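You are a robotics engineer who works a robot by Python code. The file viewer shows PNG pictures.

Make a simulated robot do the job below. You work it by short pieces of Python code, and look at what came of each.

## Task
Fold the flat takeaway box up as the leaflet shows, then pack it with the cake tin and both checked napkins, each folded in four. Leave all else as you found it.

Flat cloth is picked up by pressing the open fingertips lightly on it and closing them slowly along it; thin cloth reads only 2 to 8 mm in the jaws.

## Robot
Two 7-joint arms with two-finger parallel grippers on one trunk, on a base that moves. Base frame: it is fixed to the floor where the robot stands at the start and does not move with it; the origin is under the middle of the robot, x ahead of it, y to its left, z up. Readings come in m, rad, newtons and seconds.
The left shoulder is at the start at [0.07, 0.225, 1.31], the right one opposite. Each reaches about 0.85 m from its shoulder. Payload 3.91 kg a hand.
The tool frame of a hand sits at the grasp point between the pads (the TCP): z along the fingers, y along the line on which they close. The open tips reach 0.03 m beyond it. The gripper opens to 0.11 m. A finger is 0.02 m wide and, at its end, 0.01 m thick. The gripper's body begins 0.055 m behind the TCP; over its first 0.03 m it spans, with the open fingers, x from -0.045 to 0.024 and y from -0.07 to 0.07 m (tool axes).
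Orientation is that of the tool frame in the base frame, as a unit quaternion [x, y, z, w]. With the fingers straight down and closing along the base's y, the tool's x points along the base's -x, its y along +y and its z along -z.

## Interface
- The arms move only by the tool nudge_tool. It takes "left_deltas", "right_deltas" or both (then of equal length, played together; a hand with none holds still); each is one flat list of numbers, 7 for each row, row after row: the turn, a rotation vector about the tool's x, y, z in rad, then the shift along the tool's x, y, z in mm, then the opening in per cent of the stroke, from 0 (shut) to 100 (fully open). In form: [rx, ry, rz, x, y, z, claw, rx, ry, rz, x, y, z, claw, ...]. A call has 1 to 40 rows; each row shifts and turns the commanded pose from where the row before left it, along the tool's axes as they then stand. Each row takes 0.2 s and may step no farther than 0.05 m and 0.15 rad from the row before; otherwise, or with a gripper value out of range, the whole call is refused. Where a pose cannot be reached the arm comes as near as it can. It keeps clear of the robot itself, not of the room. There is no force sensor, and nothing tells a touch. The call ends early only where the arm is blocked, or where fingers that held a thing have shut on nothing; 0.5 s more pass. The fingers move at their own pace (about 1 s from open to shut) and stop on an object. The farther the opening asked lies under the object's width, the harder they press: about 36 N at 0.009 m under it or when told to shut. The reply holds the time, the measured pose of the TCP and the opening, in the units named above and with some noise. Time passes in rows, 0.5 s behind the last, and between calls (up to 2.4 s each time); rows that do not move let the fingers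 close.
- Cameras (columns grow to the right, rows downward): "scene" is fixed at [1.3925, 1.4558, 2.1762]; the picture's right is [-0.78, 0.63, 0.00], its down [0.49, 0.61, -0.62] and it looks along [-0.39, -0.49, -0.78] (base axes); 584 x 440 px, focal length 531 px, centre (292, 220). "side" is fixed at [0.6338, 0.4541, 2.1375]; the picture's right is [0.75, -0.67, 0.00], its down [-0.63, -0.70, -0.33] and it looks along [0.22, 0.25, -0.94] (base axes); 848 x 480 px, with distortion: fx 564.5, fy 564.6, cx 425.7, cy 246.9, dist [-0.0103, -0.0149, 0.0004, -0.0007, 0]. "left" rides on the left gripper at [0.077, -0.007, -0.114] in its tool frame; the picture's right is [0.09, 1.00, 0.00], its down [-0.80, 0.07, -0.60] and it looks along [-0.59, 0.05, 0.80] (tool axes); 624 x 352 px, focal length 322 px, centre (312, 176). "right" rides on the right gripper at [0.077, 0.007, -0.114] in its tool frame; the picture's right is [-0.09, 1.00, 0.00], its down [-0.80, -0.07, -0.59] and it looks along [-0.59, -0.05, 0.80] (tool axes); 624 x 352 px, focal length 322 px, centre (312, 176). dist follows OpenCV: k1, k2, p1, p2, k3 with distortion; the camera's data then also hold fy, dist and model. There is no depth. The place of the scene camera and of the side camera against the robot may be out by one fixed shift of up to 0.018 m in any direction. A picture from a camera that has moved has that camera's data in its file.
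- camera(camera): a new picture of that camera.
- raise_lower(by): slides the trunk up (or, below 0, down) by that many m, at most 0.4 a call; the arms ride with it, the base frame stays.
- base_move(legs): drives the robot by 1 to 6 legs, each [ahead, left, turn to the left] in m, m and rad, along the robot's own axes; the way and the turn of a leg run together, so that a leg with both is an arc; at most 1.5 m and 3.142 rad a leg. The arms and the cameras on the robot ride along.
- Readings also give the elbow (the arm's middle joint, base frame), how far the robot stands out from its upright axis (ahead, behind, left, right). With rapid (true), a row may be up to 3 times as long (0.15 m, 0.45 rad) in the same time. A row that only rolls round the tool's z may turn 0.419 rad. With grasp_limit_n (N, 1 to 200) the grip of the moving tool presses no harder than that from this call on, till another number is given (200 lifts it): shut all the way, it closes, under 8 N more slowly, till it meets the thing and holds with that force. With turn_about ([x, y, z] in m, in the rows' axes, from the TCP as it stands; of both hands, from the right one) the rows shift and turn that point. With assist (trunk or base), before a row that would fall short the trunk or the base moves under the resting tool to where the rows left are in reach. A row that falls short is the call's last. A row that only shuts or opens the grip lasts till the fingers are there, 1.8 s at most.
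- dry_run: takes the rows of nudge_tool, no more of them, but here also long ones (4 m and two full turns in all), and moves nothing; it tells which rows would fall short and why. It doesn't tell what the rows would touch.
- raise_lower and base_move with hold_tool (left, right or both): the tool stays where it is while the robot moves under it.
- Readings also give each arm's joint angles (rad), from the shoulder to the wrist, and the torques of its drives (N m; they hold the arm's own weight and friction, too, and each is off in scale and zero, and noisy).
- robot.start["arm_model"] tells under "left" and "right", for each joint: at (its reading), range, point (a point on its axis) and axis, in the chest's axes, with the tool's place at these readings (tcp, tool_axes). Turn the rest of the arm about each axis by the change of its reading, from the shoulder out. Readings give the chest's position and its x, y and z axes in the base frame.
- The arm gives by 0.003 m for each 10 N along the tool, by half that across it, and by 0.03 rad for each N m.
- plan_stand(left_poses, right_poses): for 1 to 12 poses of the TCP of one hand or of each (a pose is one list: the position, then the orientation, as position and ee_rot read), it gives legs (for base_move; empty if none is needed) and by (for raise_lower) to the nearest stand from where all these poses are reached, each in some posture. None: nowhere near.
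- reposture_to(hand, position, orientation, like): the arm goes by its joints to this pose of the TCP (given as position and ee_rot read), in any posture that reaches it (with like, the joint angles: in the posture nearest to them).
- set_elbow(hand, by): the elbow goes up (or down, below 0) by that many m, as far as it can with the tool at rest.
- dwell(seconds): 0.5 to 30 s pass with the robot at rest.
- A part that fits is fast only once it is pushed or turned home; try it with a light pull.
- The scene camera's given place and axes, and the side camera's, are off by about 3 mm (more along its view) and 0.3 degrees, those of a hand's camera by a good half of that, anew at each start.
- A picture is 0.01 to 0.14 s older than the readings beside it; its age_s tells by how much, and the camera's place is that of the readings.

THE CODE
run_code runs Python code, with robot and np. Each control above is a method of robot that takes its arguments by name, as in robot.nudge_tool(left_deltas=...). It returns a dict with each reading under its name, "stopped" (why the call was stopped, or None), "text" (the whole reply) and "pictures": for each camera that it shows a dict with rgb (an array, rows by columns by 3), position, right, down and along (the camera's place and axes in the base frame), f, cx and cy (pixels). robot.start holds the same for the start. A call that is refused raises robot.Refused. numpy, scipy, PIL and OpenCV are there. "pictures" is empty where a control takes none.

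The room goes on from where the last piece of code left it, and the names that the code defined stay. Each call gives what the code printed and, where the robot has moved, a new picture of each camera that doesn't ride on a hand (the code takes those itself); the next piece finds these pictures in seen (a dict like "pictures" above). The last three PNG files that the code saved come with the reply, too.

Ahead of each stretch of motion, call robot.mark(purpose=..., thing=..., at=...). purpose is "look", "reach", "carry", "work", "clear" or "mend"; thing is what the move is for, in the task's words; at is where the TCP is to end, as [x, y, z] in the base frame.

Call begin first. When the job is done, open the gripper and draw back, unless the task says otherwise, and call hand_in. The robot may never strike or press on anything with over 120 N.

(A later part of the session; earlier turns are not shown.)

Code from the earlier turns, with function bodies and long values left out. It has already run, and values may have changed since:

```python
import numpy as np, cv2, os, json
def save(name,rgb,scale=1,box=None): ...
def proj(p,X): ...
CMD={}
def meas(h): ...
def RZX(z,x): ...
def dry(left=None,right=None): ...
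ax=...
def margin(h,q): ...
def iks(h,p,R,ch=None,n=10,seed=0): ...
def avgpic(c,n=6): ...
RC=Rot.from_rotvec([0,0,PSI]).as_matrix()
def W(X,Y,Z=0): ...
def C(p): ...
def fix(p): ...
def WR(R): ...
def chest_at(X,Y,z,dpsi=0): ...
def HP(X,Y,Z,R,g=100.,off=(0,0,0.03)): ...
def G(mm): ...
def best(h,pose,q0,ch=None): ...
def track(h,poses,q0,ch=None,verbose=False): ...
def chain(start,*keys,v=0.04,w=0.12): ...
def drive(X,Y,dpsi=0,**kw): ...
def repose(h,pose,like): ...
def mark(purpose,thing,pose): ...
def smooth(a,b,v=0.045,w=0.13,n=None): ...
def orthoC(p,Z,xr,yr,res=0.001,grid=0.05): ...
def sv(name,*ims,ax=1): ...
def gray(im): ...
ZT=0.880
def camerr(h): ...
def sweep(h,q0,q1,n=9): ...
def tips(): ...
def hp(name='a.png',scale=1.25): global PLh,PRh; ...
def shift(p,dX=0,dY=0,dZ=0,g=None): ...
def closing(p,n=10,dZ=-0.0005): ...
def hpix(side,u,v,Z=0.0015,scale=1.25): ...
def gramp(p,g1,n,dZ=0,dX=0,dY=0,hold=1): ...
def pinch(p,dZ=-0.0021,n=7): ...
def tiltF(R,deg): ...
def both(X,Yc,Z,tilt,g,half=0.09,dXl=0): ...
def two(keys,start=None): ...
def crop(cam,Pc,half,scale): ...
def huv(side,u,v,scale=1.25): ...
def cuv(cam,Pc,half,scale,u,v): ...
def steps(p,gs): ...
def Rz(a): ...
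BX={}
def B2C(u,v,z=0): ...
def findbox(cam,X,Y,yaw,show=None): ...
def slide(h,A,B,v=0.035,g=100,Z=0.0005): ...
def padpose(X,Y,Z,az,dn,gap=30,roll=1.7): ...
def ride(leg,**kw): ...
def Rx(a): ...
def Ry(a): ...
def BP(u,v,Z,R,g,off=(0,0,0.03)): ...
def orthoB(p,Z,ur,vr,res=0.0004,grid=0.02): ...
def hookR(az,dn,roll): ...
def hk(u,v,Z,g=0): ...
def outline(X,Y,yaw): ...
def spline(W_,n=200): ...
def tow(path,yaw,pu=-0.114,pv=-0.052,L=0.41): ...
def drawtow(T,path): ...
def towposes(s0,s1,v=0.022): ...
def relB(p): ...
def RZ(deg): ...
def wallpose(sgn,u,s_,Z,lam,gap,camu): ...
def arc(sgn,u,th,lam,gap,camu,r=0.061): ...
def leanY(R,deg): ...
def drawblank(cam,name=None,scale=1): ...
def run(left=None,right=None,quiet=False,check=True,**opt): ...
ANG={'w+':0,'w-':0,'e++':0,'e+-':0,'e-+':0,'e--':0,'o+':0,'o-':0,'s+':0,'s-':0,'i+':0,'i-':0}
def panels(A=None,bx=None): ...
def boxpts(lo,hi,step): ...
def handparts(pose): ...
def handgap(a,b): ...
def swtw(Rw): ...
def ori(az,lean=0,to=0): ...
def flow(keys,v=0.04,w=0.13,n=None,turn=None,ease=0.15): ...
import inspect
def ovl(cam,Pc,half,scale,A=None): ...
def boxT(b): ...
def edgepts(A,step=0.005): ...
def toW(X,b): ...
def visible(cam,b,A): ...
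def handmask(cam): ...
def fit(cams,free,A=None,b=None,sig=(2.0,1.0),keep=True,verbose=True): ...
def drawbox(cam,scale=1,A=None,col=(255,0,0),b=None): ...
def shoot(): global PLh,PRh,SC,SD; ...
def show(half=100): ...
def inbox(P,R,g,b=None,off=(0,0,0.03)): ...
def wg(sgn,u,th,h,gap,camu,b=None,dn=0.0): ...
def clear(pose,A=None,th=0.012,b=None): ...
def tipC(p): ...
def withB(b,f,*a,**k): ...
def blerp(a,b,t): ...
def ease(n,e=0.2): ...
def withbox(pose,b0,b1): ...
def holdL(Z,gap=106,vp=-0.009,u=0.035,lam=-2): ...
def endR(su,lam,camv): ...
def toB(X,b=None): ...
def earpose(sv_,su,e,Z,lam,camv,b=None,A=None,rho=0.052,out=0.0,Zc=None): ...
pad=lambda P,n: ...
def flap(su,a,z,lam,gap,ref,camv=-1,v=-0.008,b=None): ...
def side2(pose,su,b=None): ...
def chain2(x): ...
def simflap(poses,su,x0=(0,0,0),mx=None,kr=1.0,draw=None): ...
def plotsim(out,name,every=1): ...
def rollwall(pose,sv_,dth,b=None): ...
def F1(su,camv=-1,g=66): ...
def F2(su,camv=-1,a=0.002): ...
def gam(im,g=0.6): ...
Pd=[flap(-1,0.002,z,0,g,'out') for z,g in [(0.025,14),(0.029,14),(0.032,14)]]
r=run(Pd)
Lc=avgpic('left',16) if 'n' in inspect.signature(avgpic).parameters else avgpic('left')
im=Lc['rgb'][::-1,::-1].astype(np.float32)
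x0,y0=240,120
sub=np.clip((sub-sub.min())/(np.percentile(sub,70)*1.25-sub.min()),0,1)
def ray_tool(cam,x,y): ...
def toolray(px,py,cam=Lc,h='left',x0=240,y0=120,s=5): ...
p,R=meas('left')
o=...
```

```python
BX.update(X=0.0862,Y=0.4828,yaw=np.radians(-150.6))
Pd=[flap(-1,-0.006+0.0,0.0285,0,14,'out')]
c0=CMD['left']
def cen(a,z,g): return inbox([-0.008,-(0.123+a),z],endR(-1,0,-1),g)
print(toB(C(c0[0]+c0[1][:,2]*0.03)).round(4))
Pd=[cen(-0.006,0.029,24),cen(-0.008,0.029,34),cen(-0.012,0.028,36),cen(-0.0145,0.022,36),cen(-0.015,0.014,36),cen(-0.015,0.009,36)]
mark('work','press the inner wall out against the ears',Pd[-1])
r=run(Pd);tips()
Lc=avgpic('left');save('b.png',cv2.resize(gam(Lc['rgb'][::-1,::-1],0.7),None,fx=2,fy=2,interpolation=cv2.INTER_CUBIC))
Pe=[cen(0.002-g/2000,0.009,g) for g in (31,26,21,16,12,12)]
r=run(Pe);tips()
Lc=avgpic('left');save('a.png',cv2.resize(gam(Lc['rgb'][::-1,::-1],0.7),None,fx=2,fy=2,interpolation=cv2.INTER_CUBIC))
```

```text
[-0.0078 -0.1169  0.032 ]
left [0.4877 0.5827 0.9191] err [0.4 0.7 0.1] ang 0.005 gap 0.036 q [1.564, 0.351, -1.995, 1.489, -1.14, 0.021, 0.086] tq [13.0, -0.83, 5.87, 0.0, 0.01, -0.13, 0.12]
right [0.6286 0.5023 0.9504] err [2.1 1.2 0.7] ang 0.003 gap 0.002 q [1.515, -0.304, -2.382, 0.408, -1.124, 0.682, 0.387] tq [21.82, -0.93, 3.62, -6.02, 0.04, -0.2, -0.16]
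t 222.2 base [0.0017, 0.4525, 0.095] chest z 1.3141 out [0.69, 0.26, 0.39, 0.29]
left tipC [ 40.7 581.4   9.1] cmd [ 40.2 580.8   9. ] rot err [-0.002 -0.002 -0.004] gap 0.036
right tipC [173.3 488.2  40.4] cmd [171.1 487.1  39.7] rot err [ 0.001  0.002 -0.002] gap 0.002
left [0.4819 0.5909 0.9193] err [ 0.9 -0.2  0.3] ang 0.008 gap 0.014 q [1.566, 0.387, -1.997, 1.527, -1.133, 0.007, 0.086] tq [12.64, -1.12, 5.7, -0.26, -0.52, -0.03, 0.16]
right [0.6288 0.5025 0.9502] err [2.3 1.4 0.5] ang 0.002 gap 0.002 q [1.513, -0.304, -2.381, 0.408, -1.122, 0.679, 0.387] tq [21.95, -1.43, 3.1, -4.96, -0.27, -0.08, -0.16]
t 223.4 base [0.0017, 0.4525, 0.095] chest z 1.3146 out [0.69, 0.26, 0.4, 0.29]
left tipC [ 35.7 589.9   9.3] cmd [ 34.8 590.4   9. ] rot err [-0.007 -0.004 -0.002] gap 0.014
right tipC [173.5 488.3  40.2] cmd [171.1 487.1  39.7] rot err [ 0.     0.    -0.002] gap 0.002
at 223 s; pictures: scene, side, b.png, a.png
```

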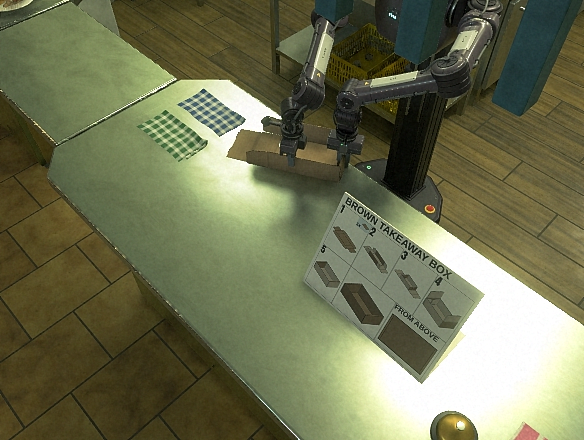

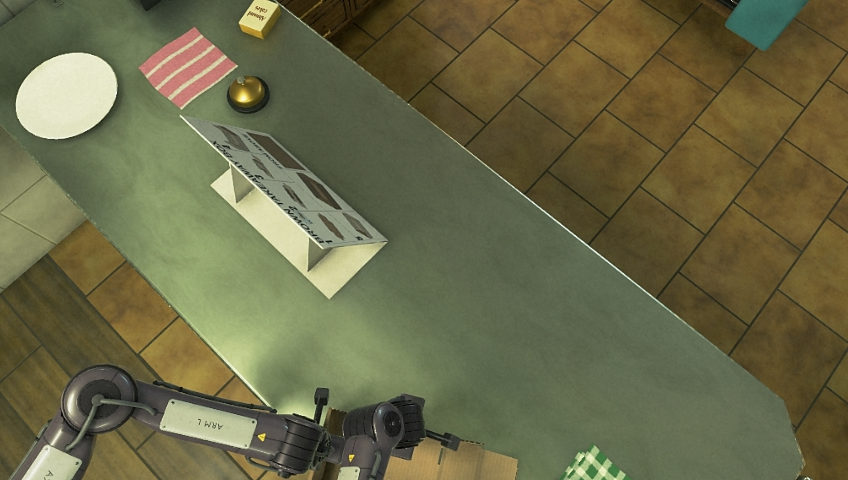

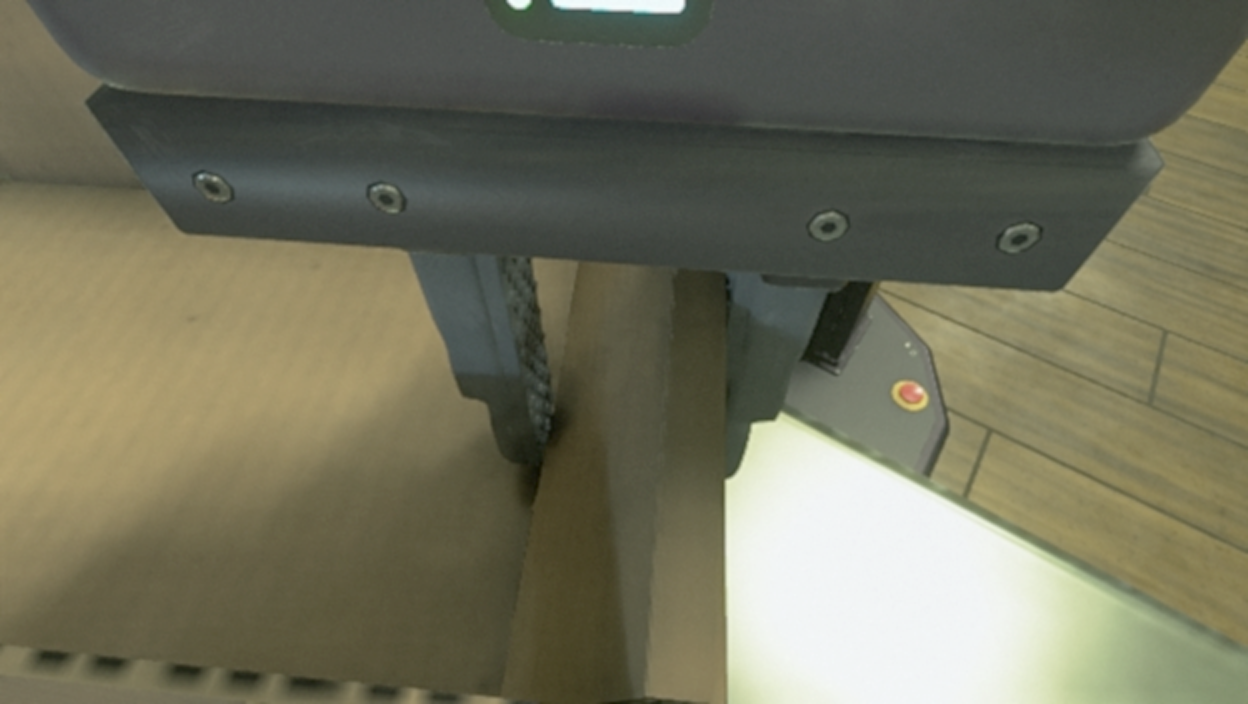

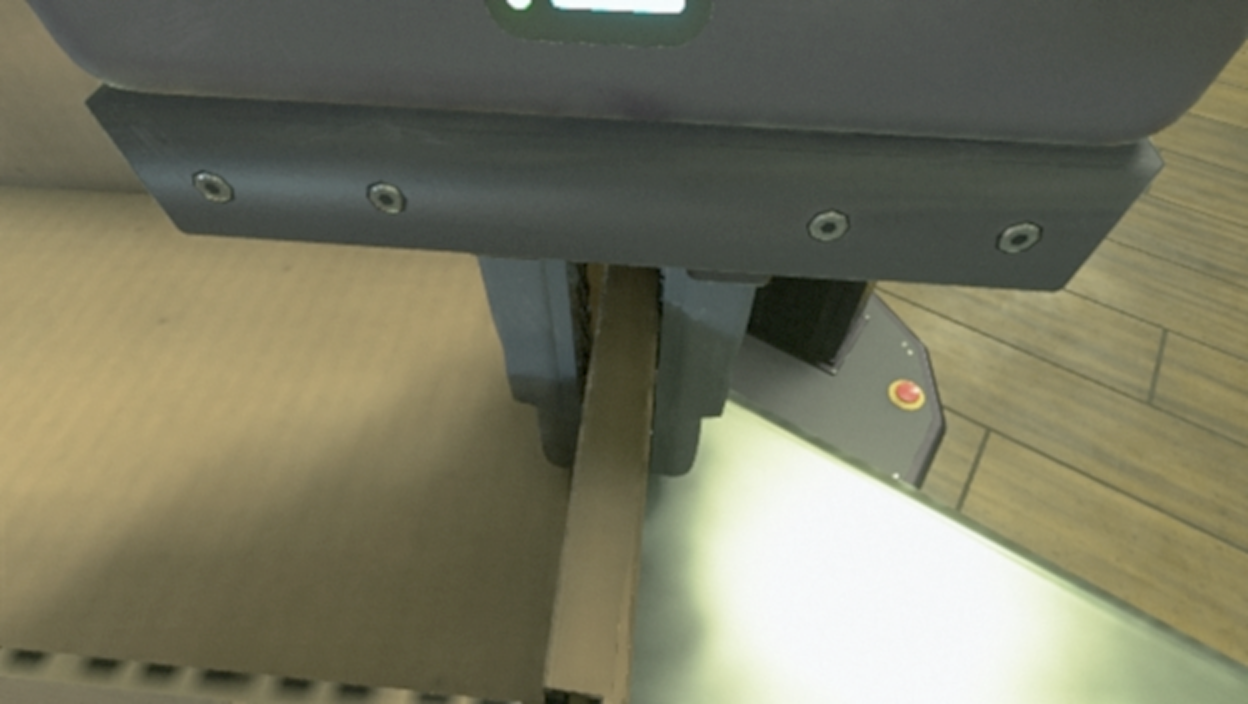

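```python
r=run([cen(-0.0037,0.009,7),cen(-0.0035,0.009,4),cen(-0.0035,0.009,4)]);tips()
print(r['text'][:600])
Lc=avgpic('left');save('a.png',cv2.resize(gam(Lc['rgb'][::-1,::-1],0.7),None,fx=2,fy=2,interpolation=cv2.INTER_CUBIC))
shoot();cn=boxT(BX)[0]@np.array([0,-0.115,0.05])+boxT(BX)[1]
save('b.png',gam(crop(SC,cn,50,11),0.7))
```

```text
left [0.481  0.5923 0.9194] err [0.2 0.8 0.4] ang 0.005 gap 0.0088 q [1.567, 0.386, -2.0, 1.524, -1.14, 0.012, 0.082] tq [12.69, -1.34, 6.0, -0.55, 0.44, -0.33, 0.11]
right [0.6289 0.5019 0.9503] err [2.4 0.8 0.6] ang 0.003 gap 0.002 q [1.513, -0.302, -2.382, 0.407, -1.121, 0.679, 0.387] tq [20.94, -2.81, 3.6, -4.69, -0.19, 0.21, -0.17]
t 224.4 base [0.0017, 0.4525, 0.095] chest z 1.3146 out [0.69, 0.26, 0.4, 0.29]
left tipC [ 34.8 591.6   9.4] cmd [ 34.5 590.8   9. ] rot err [-0.     0.002 -0.004] gap 0.0088
right tipC [173.6 487.8  40.3] cmd [171.1 487.1  39.7] rot err [ 0.002 -0.001 -0.002] gap 0.002
time_s: 224.4
left_position: [0.481, 0.5923, 0.9194]
left_ee_rot: [0.955, 0.297, -0.001, 0.0]
left_finger_gap: 0.0088
left_joint angles: [1.567, 0.386, -2.0, 1.524, -1.14, 0.012, 0.082]
left_joint torques: [12.69, -1.34, 6.0, -0.55, 0.44, -0.33, 0.11]
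left_elbow: [0.327, 0.804, 1.305]
right_position: [0.6289, 0.5019, 0.9503]
right_ee_rot: [0.885, -0.465, 0.0, -0.001]
right_finger_gap: 0.002
right_joint angles: [1.513, -0.302, -2.382, 0.407, -1.121, 0.679, 0.387]
right_joint torques: [20.94, -2.81, 3.6, -4.69, -0.19, 0.21, -0.17]
right_elbow: [0.364, 0.363, 1.284]
left joints allow a turn about
at 224 s; pictures: scene, side, a.png, b.png
```

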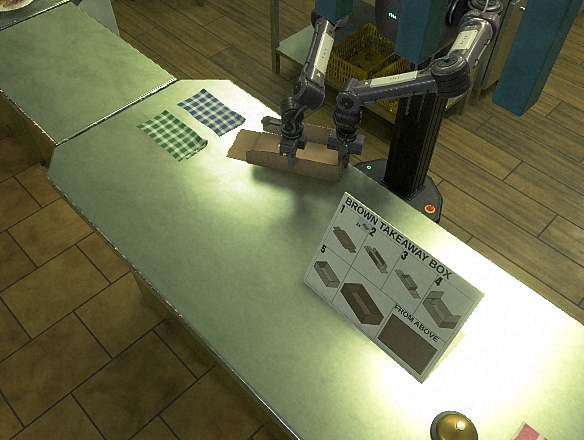

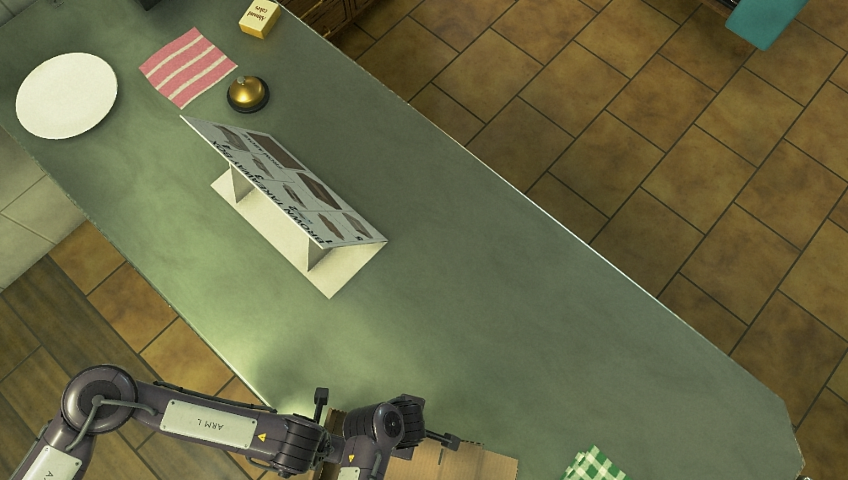

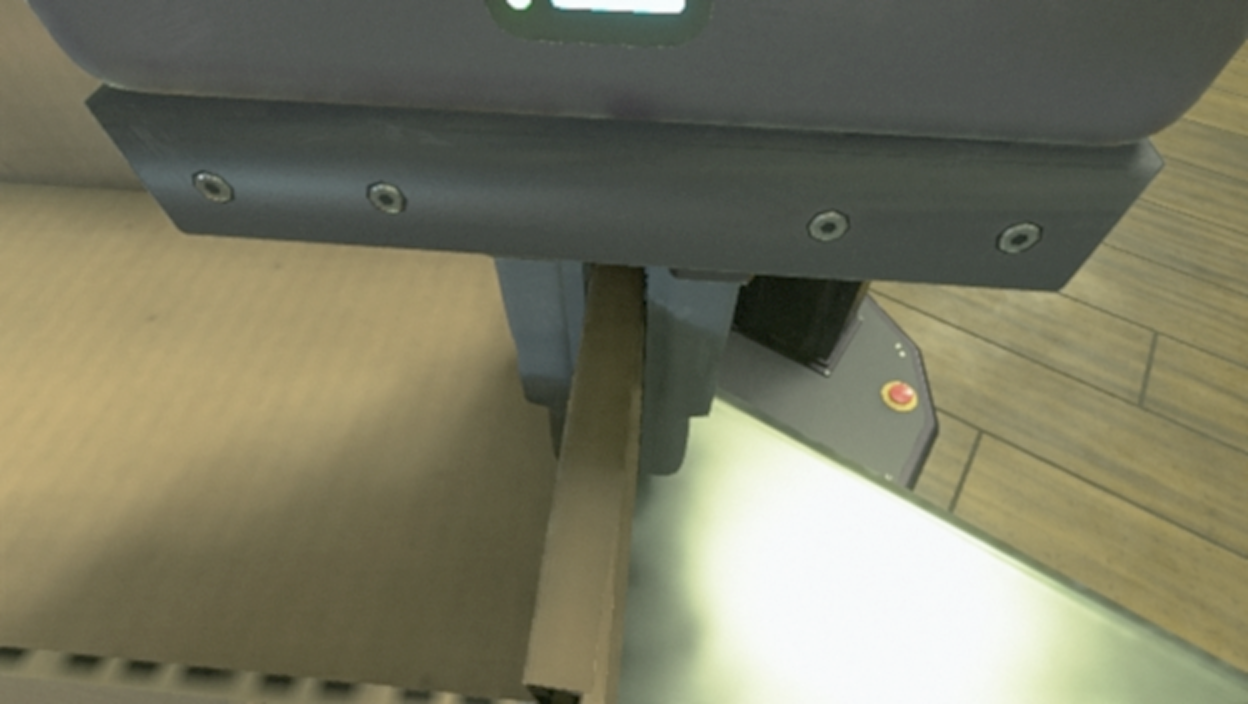

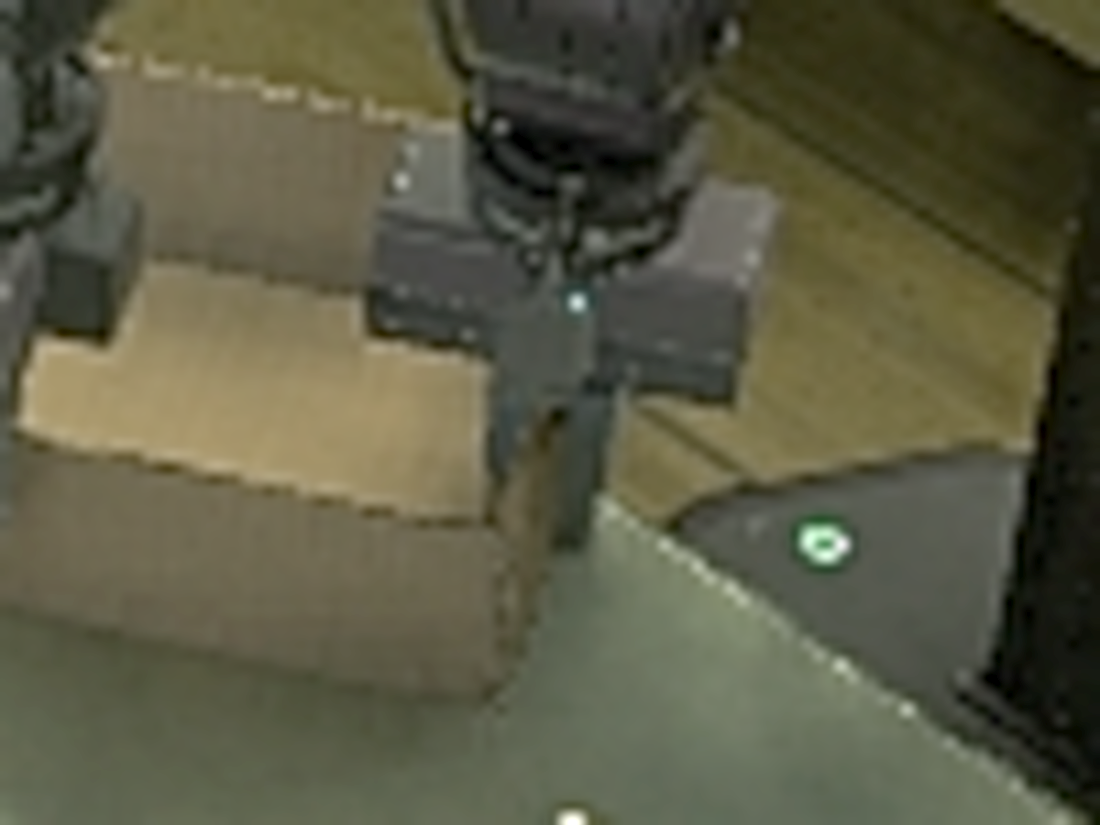

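```python
r=run([cen(-0.0037,0.008,7),cen(-0.0037,0.005,7),cen(-0.0037,0.002,7),cen(-0.0037,0.0,7)]);tips()
La=avgpic('left')
r=run([cen(-0.0037,0.006,7),cen(-0.0045,0.008,20),cen(-0.006,0.010,24),cen(-0.006,0.010,24)]);tips()
Lc=avgpic('left')
save('a.png',np.concatenate([cv2.resize(gam(c['rgb'][::-1,::-1][100:,200:420],0.7),None,fx=3.4,fy=3.4,interpolation=cv2.INTER_CUBIC) for c in (La,Lc)],1))
shoot();save('b.png',gam(crop(SC,cn,50,11),0.7))
```

```text
left [0.4809 0.5924 0.9193] err [0.  1.1 9.3] ang 0.006 gap 0.0088 q [1.564, 0.384, -1.998, 1.513, -1.136, 0.016, 0.073] tq [7.21, -1.63, 3.15, -1.0, 1.69, -0.78, 0.11]
right [0.6283 0.5017 0.9508] err [1.8 0.6 1.1] ang 0.008 gap 0.002 q [1.51, -0.304, -2.386, 0.403, -1.115, 0.677, 0.389] tq [20.8, -3.74, 3.71, -4.42, -0.53, 0.7, -0.14]
t 225.4 base [0.0017, 0.4525, 0.095] chest z 1.3149 out [0.69, 0.26, 0.4, 0.29]
left tipC [ 34.8 591.6   9.3] cmd [ 34.6 590.7   0. ] rot err [-0.004 -0.001 -0.004] gap 0.0088
right tipC [173.2 487.6  40.8] cmd [171.1 487.1  39.7] rot err [ 0.    -0.007 -0.004] gap 0.002
left [0.4827 0.59   0.9199] err [ 0.5  0.6 -0.1] ang 0.006 gap 0.0238 q [1.566, 0.377, -1.993, 1.515, -1.145, 0.016, 0.082] tq [13.09, -0.66, 6.41, 0.01, -0.14, -0.15, 0.1]
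right [0.6286 0.5024 0.9502] err [2.1 1.3 0.5] ang 0.002 gap 0.002 q [1.513, -0.304, -2.381, 0.408, -1.122, 0.679, 0.387] tq [21.85, -1.36, 3.67, -4.95, -0.12, -0.11, -0.09]
t 226.5 base [0.0018, 0.4525, 0.093] chest z 1.3144 out [0.69, 0.26, 0.4, 0.29]
left tipC [ 36.2 589.2   9.9] cmd [ 35.7 588.7  10. ] rot err [-0.001  0.004 -0.004] gap 0.0238
right tipC [173.3 488.3  40.2] cmd [171.1 487.1  39.7] rot err [ 0.     0.    -0.002] gap 0.002
at 227 s; pictures: scene, side, a.png, b.png
```

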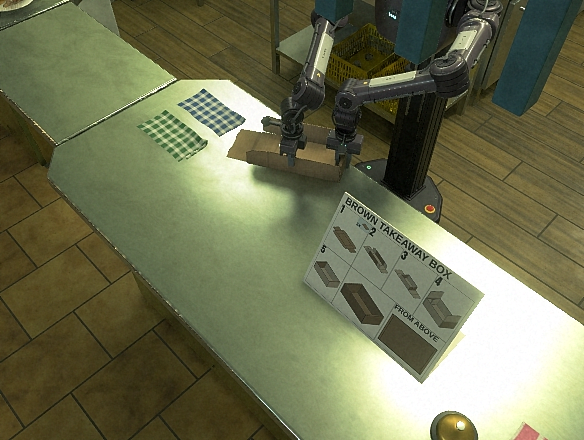

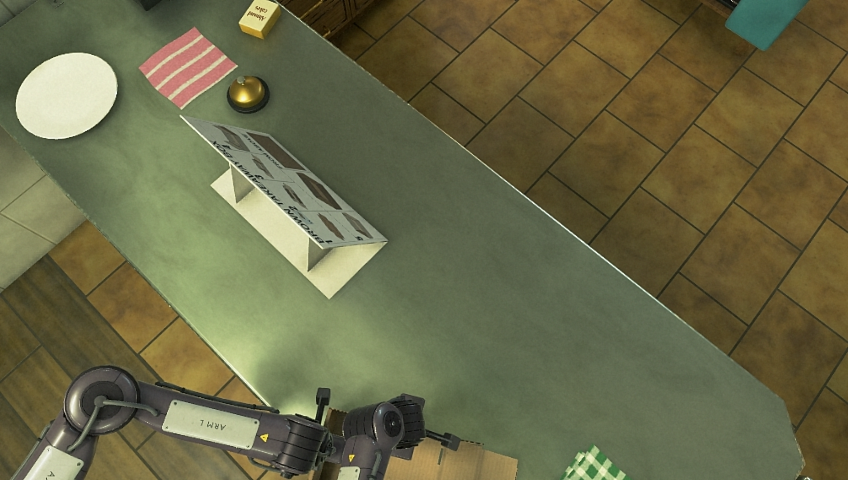

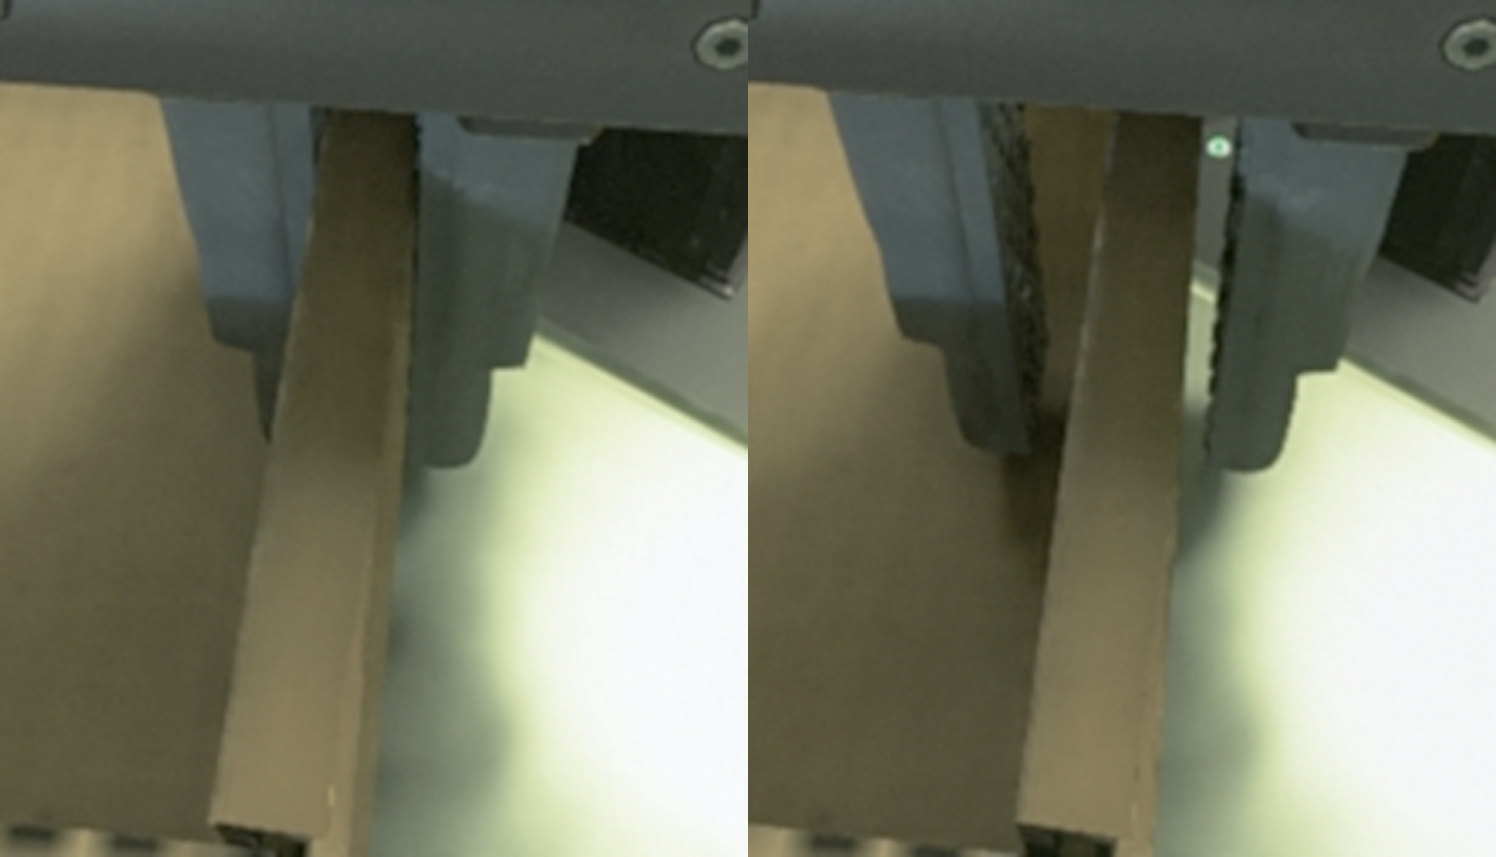

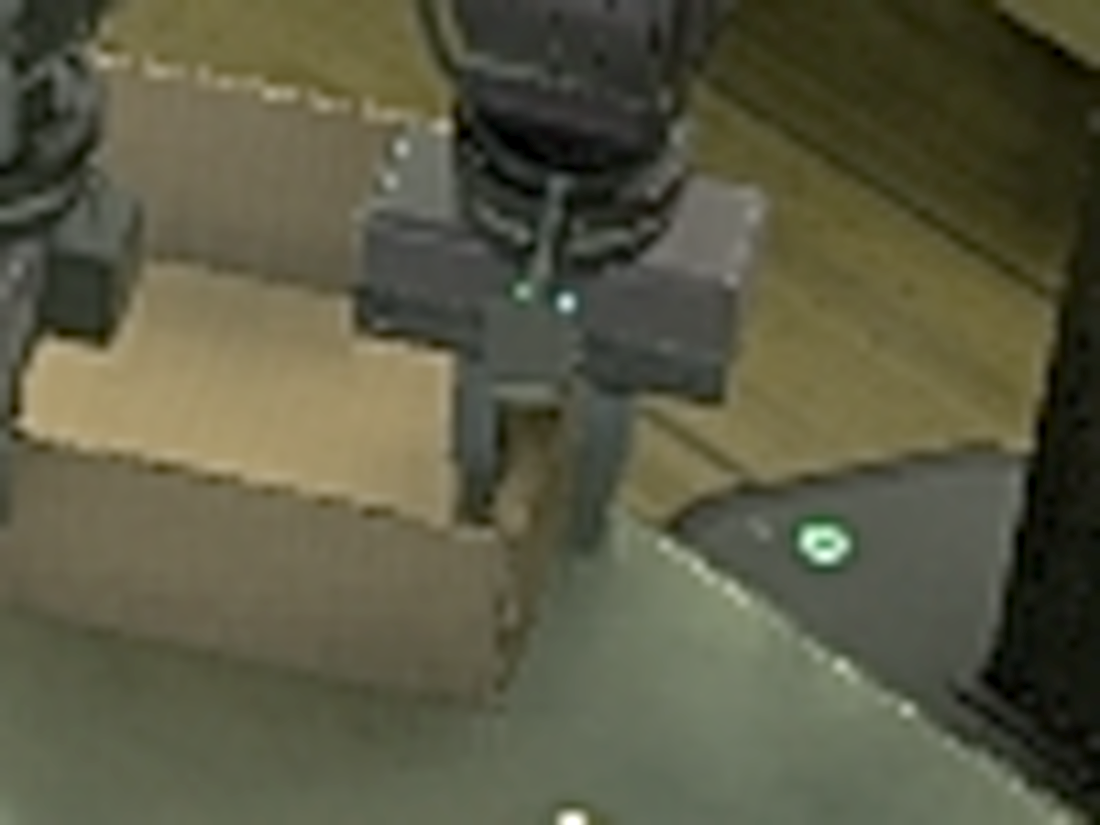

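```python
ANG.update({'o-':90,'s-':90,'i-':90,'e--':90,'e+-':90,'w-':87,'w+':85})
B4=dict(BX,X=0.081,Y=0.506,yaw=np.radians(-210))
PL=[cen(-0.005,0.010,12),cen(-0.004,0.010,3),cen(-0.004,0.010,3)]
c0=CMD['right']
e0=earpose(-1,1,0,0.030,15,-1,B4,out=0.010);eU=shift(e0,dZ=0.075)
Rv=inbox([-0.03,0.085,0.125],Rz(np.radians(12))@RZX(np.array([0,-np.sin(0.25),-np.cos(0.25)]),[0,1,0]),20)
PR=[c0]*2+[shift(c0,g=G(30))]*2+flow([shift(c0,g=G(30)),shift(c0,dZ=0.045,g=G(30)),Rv],v=0.03)
for p in PR: print(tipC(p),round(p[2]*1.1),clear(p),handgap(p,PL[-1]))
print(tipC(eU),swtw(Rv[1])[1],swtw(eU[1])[1])
print(dry(PL,PR))
```

```text
[171. 487.  40.] 0 f+:w- 2 f-:w- -1 0.042
[171. 487.  40.] 0 f+:w- 2 f-:w- -1 0.042
[171. 487.  40.] 30 f-:w- 8 0.042
[171. 487.  40.] 30 f-:w- 8 0.042
[171. 487.  58.] 30 f-:w- 8 0.042
[171. 487.  80.] 30 f-:w- 9 0.044
[170. 484.  96.] 29  0.056
[166. 468. 110.] 27  0.08
[160. 444. 120.] 23  0.109
[154. 423. 125.] 20  0.121
[ 85. 307. 105.] -48.59999999999999 -30.00000000000001
every row is in reach
at 227 s; pictures: scene, side
```

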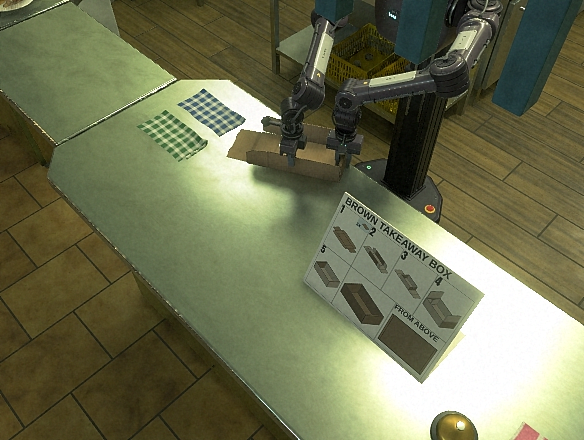

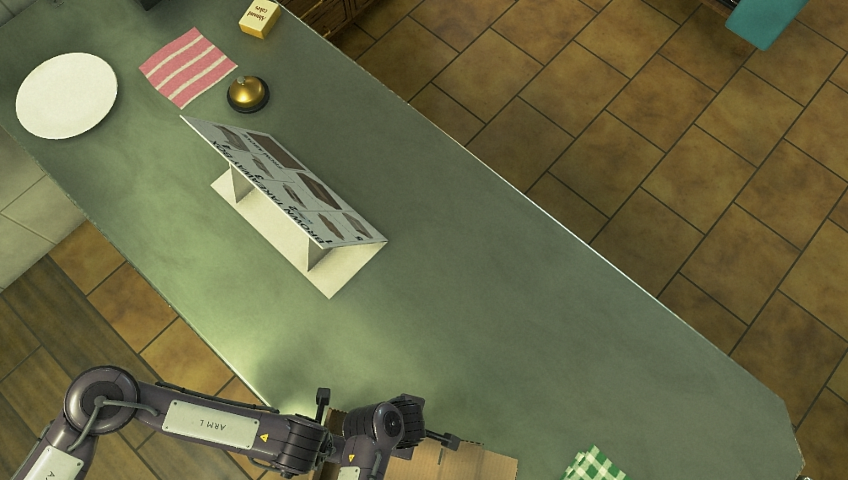

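```python
PR=[c0]*2+[shift(c0,g=G(36))]*2+flow([shift(c0,g=G(36)),shift(c0,dZ=0.045,g=G(36)),Rv],v=0.03)
mark('reach','ears at the other end of the box',eU)
r=run(PL,PR);tips()
shoot();fit([SC,SD,PLh,PRh],['X','Y','yaw','w-','w+'],sig=(2,0.8));show()
Rc=avgpic('right');save('c.png',cv2.resize(gam(Rc['rgb'][::-1,::-1],0.7),None,fx=2.4,fy=2.4,interpolation=cv2.INTER_CUBIC))
```

```text
left [0.4818 0.5911 0.9204] err [0.8 0.  0.4] ang 0.006 gap 0.0088 q [1.566, 0.384, -1.995, 1.52, -1.145, 0.016, 0.08] tq [12.16, -0.74, 5.64, -0.03, -0.11, -0.24, 0.06]
right [0.6205 0.4303 1.0344] err [-0.4 -0.7  0.3] ang 0.006 gap 0.02 q [1.735, 0.054, -2.178, 0.766, -1.237, 0.78, 0.037] tq [24.35, -0.83, 5.97, -4.06, -0.17, -0.07, -0.13]
t 230.7 base [0.0017, 0.4525, 0.095] chest z 1.3146 out [0.7, 0.26, 0.4, 0.31]
left tipC [ 35.4 590.4  10.4] cmd [ 34.8 590.4  10. ] rot err [-0.001  0.004 -0.004] gap 0.0088
right tipC [153.7 422.7 125.3] cmd [154.1 423.5 125. ] rot err [-0.003 -0.005 -0.002] gap 0.02
{'X': 85.5, 'Y': 481.1, 'yaw': -150.3, 'w-': 88.3, 'w+': 80.4}
at 231 s; pictures: scene, side, b.png, a.png, c.png
```

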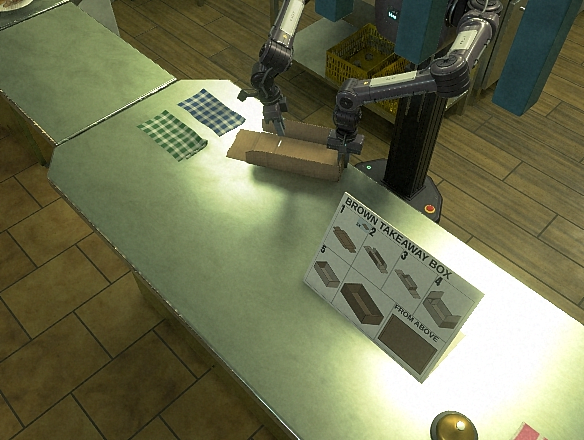

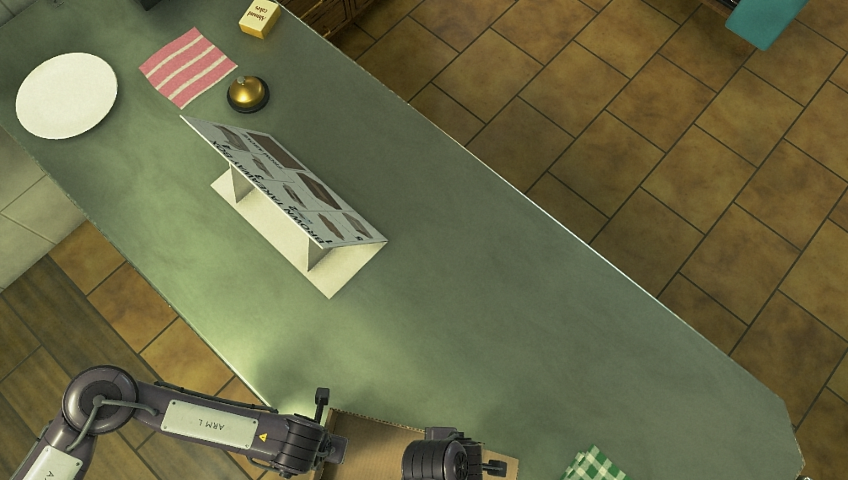

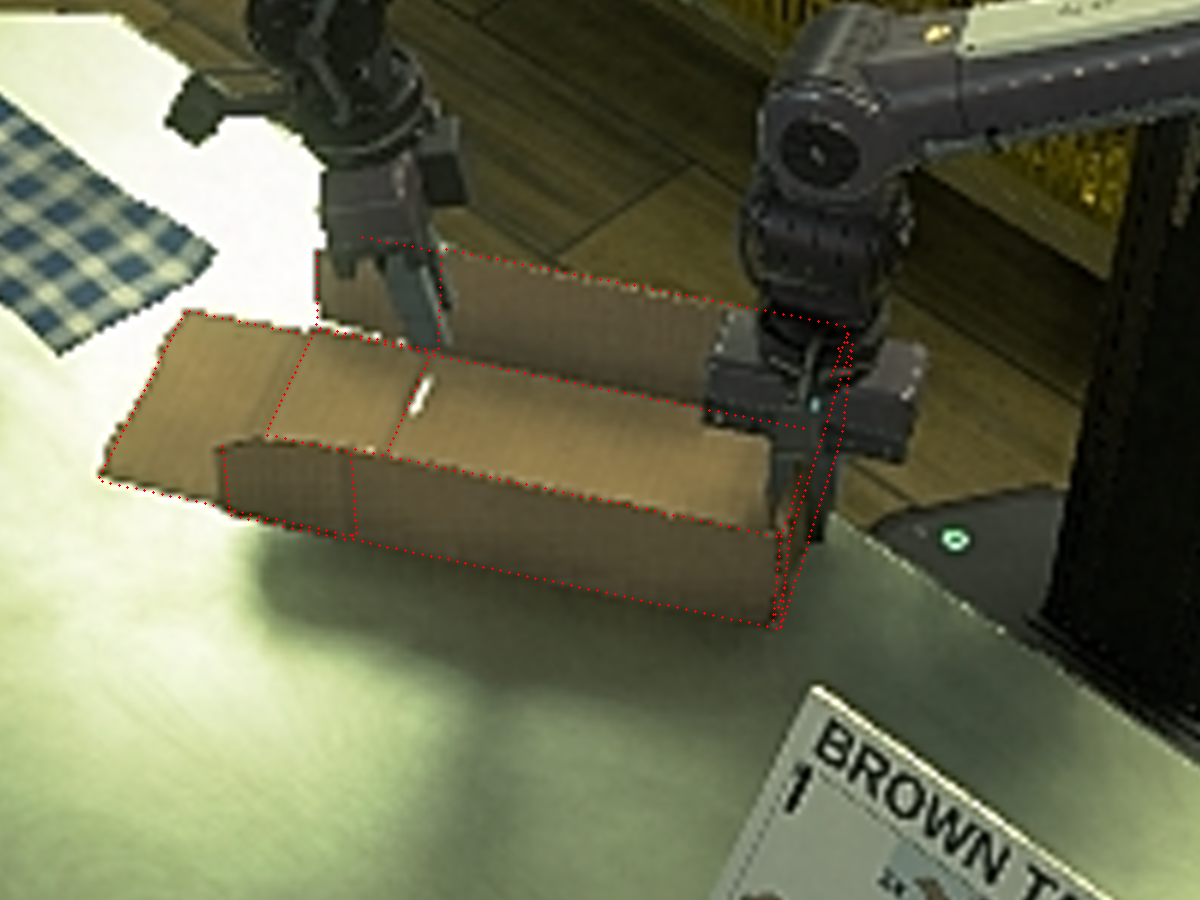

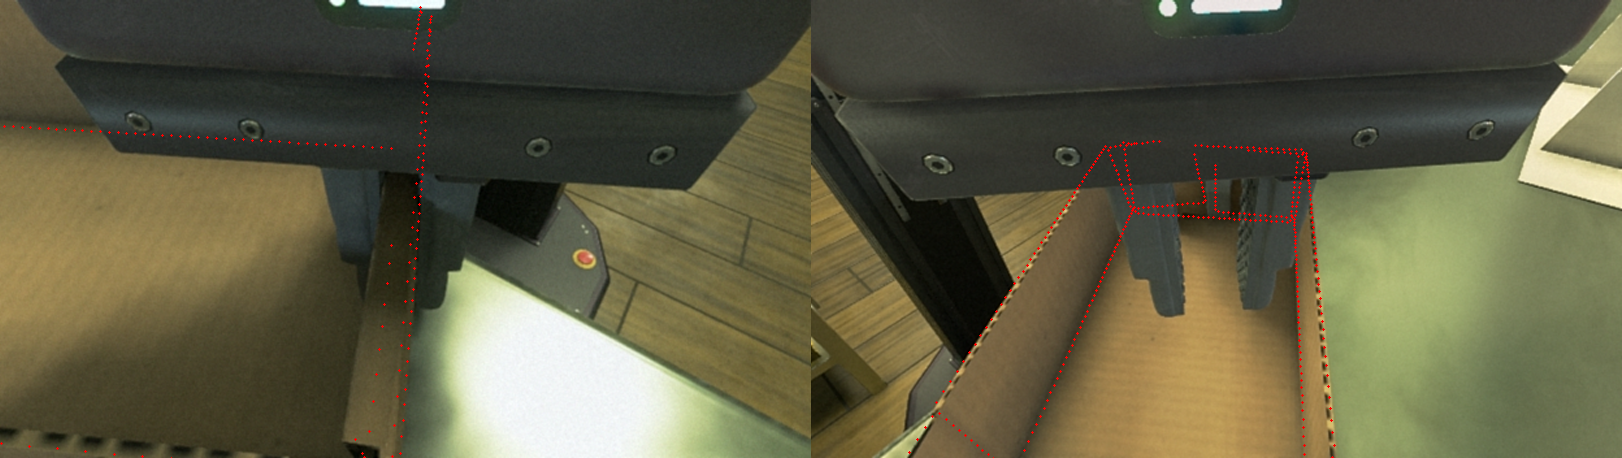

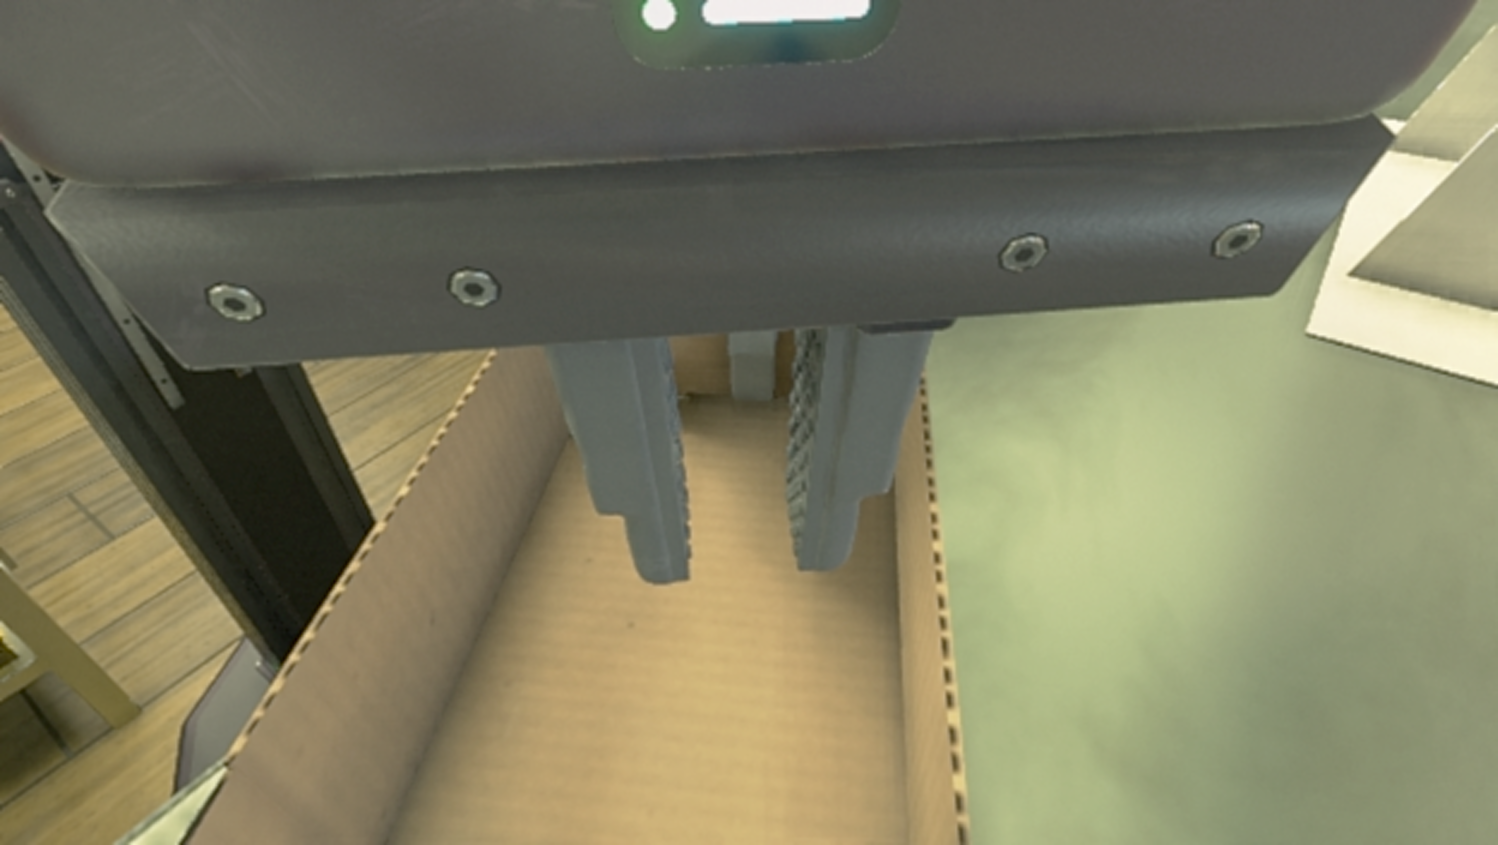

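```python
Rc=avgpic('right');f=Rc['rgb'][::-1,::-1]
a=cv2.resize(gam(f[130:190,265:345],0.6),None,fx=14,fy=14,interpolation=cv2.INTER_CUBIC)
def bpix(cam,P,flip=True):
    u=proj(cam,toW(np.atleast_2d(P),BX));return np.array([623,351])-u if flip else u
for P in([0.026,-0.1145,0.003],[0.058,-0.1145,0.003],[0.0,-0.1145,0.003],[0.0,-0.1145,0.006],[-0.026,-0.1145,0.003]):
    u=(bpix(Rc,P)[0]-[265,130]+.5)*14;cv2.circle(a,(int(u[0]),int(u[1])),3,(255,0,0),-1)
save('a.png',a)
sc=fix(avgpic('scene'));cn=boxT(BX)[0]@np.array([-0.03,-0.118,0.05])+boxT(BX)[1]
save('b.png',np.concatenate([gam(crop(sc,cn,24,16),0.6),gam(crop(SD,cn,24,16),0.6)],1))
Lc=avgpic('left');save('c.png',cv2.resize(gam(Lc['rgb'][::-1,::-1][280:352,240:340],0.6),None,fx=12,fy=12,interpolation=cv2.INTER_CUBIC))
```

```text
at 231 s; pictures: a.png, b.png, c.png
```

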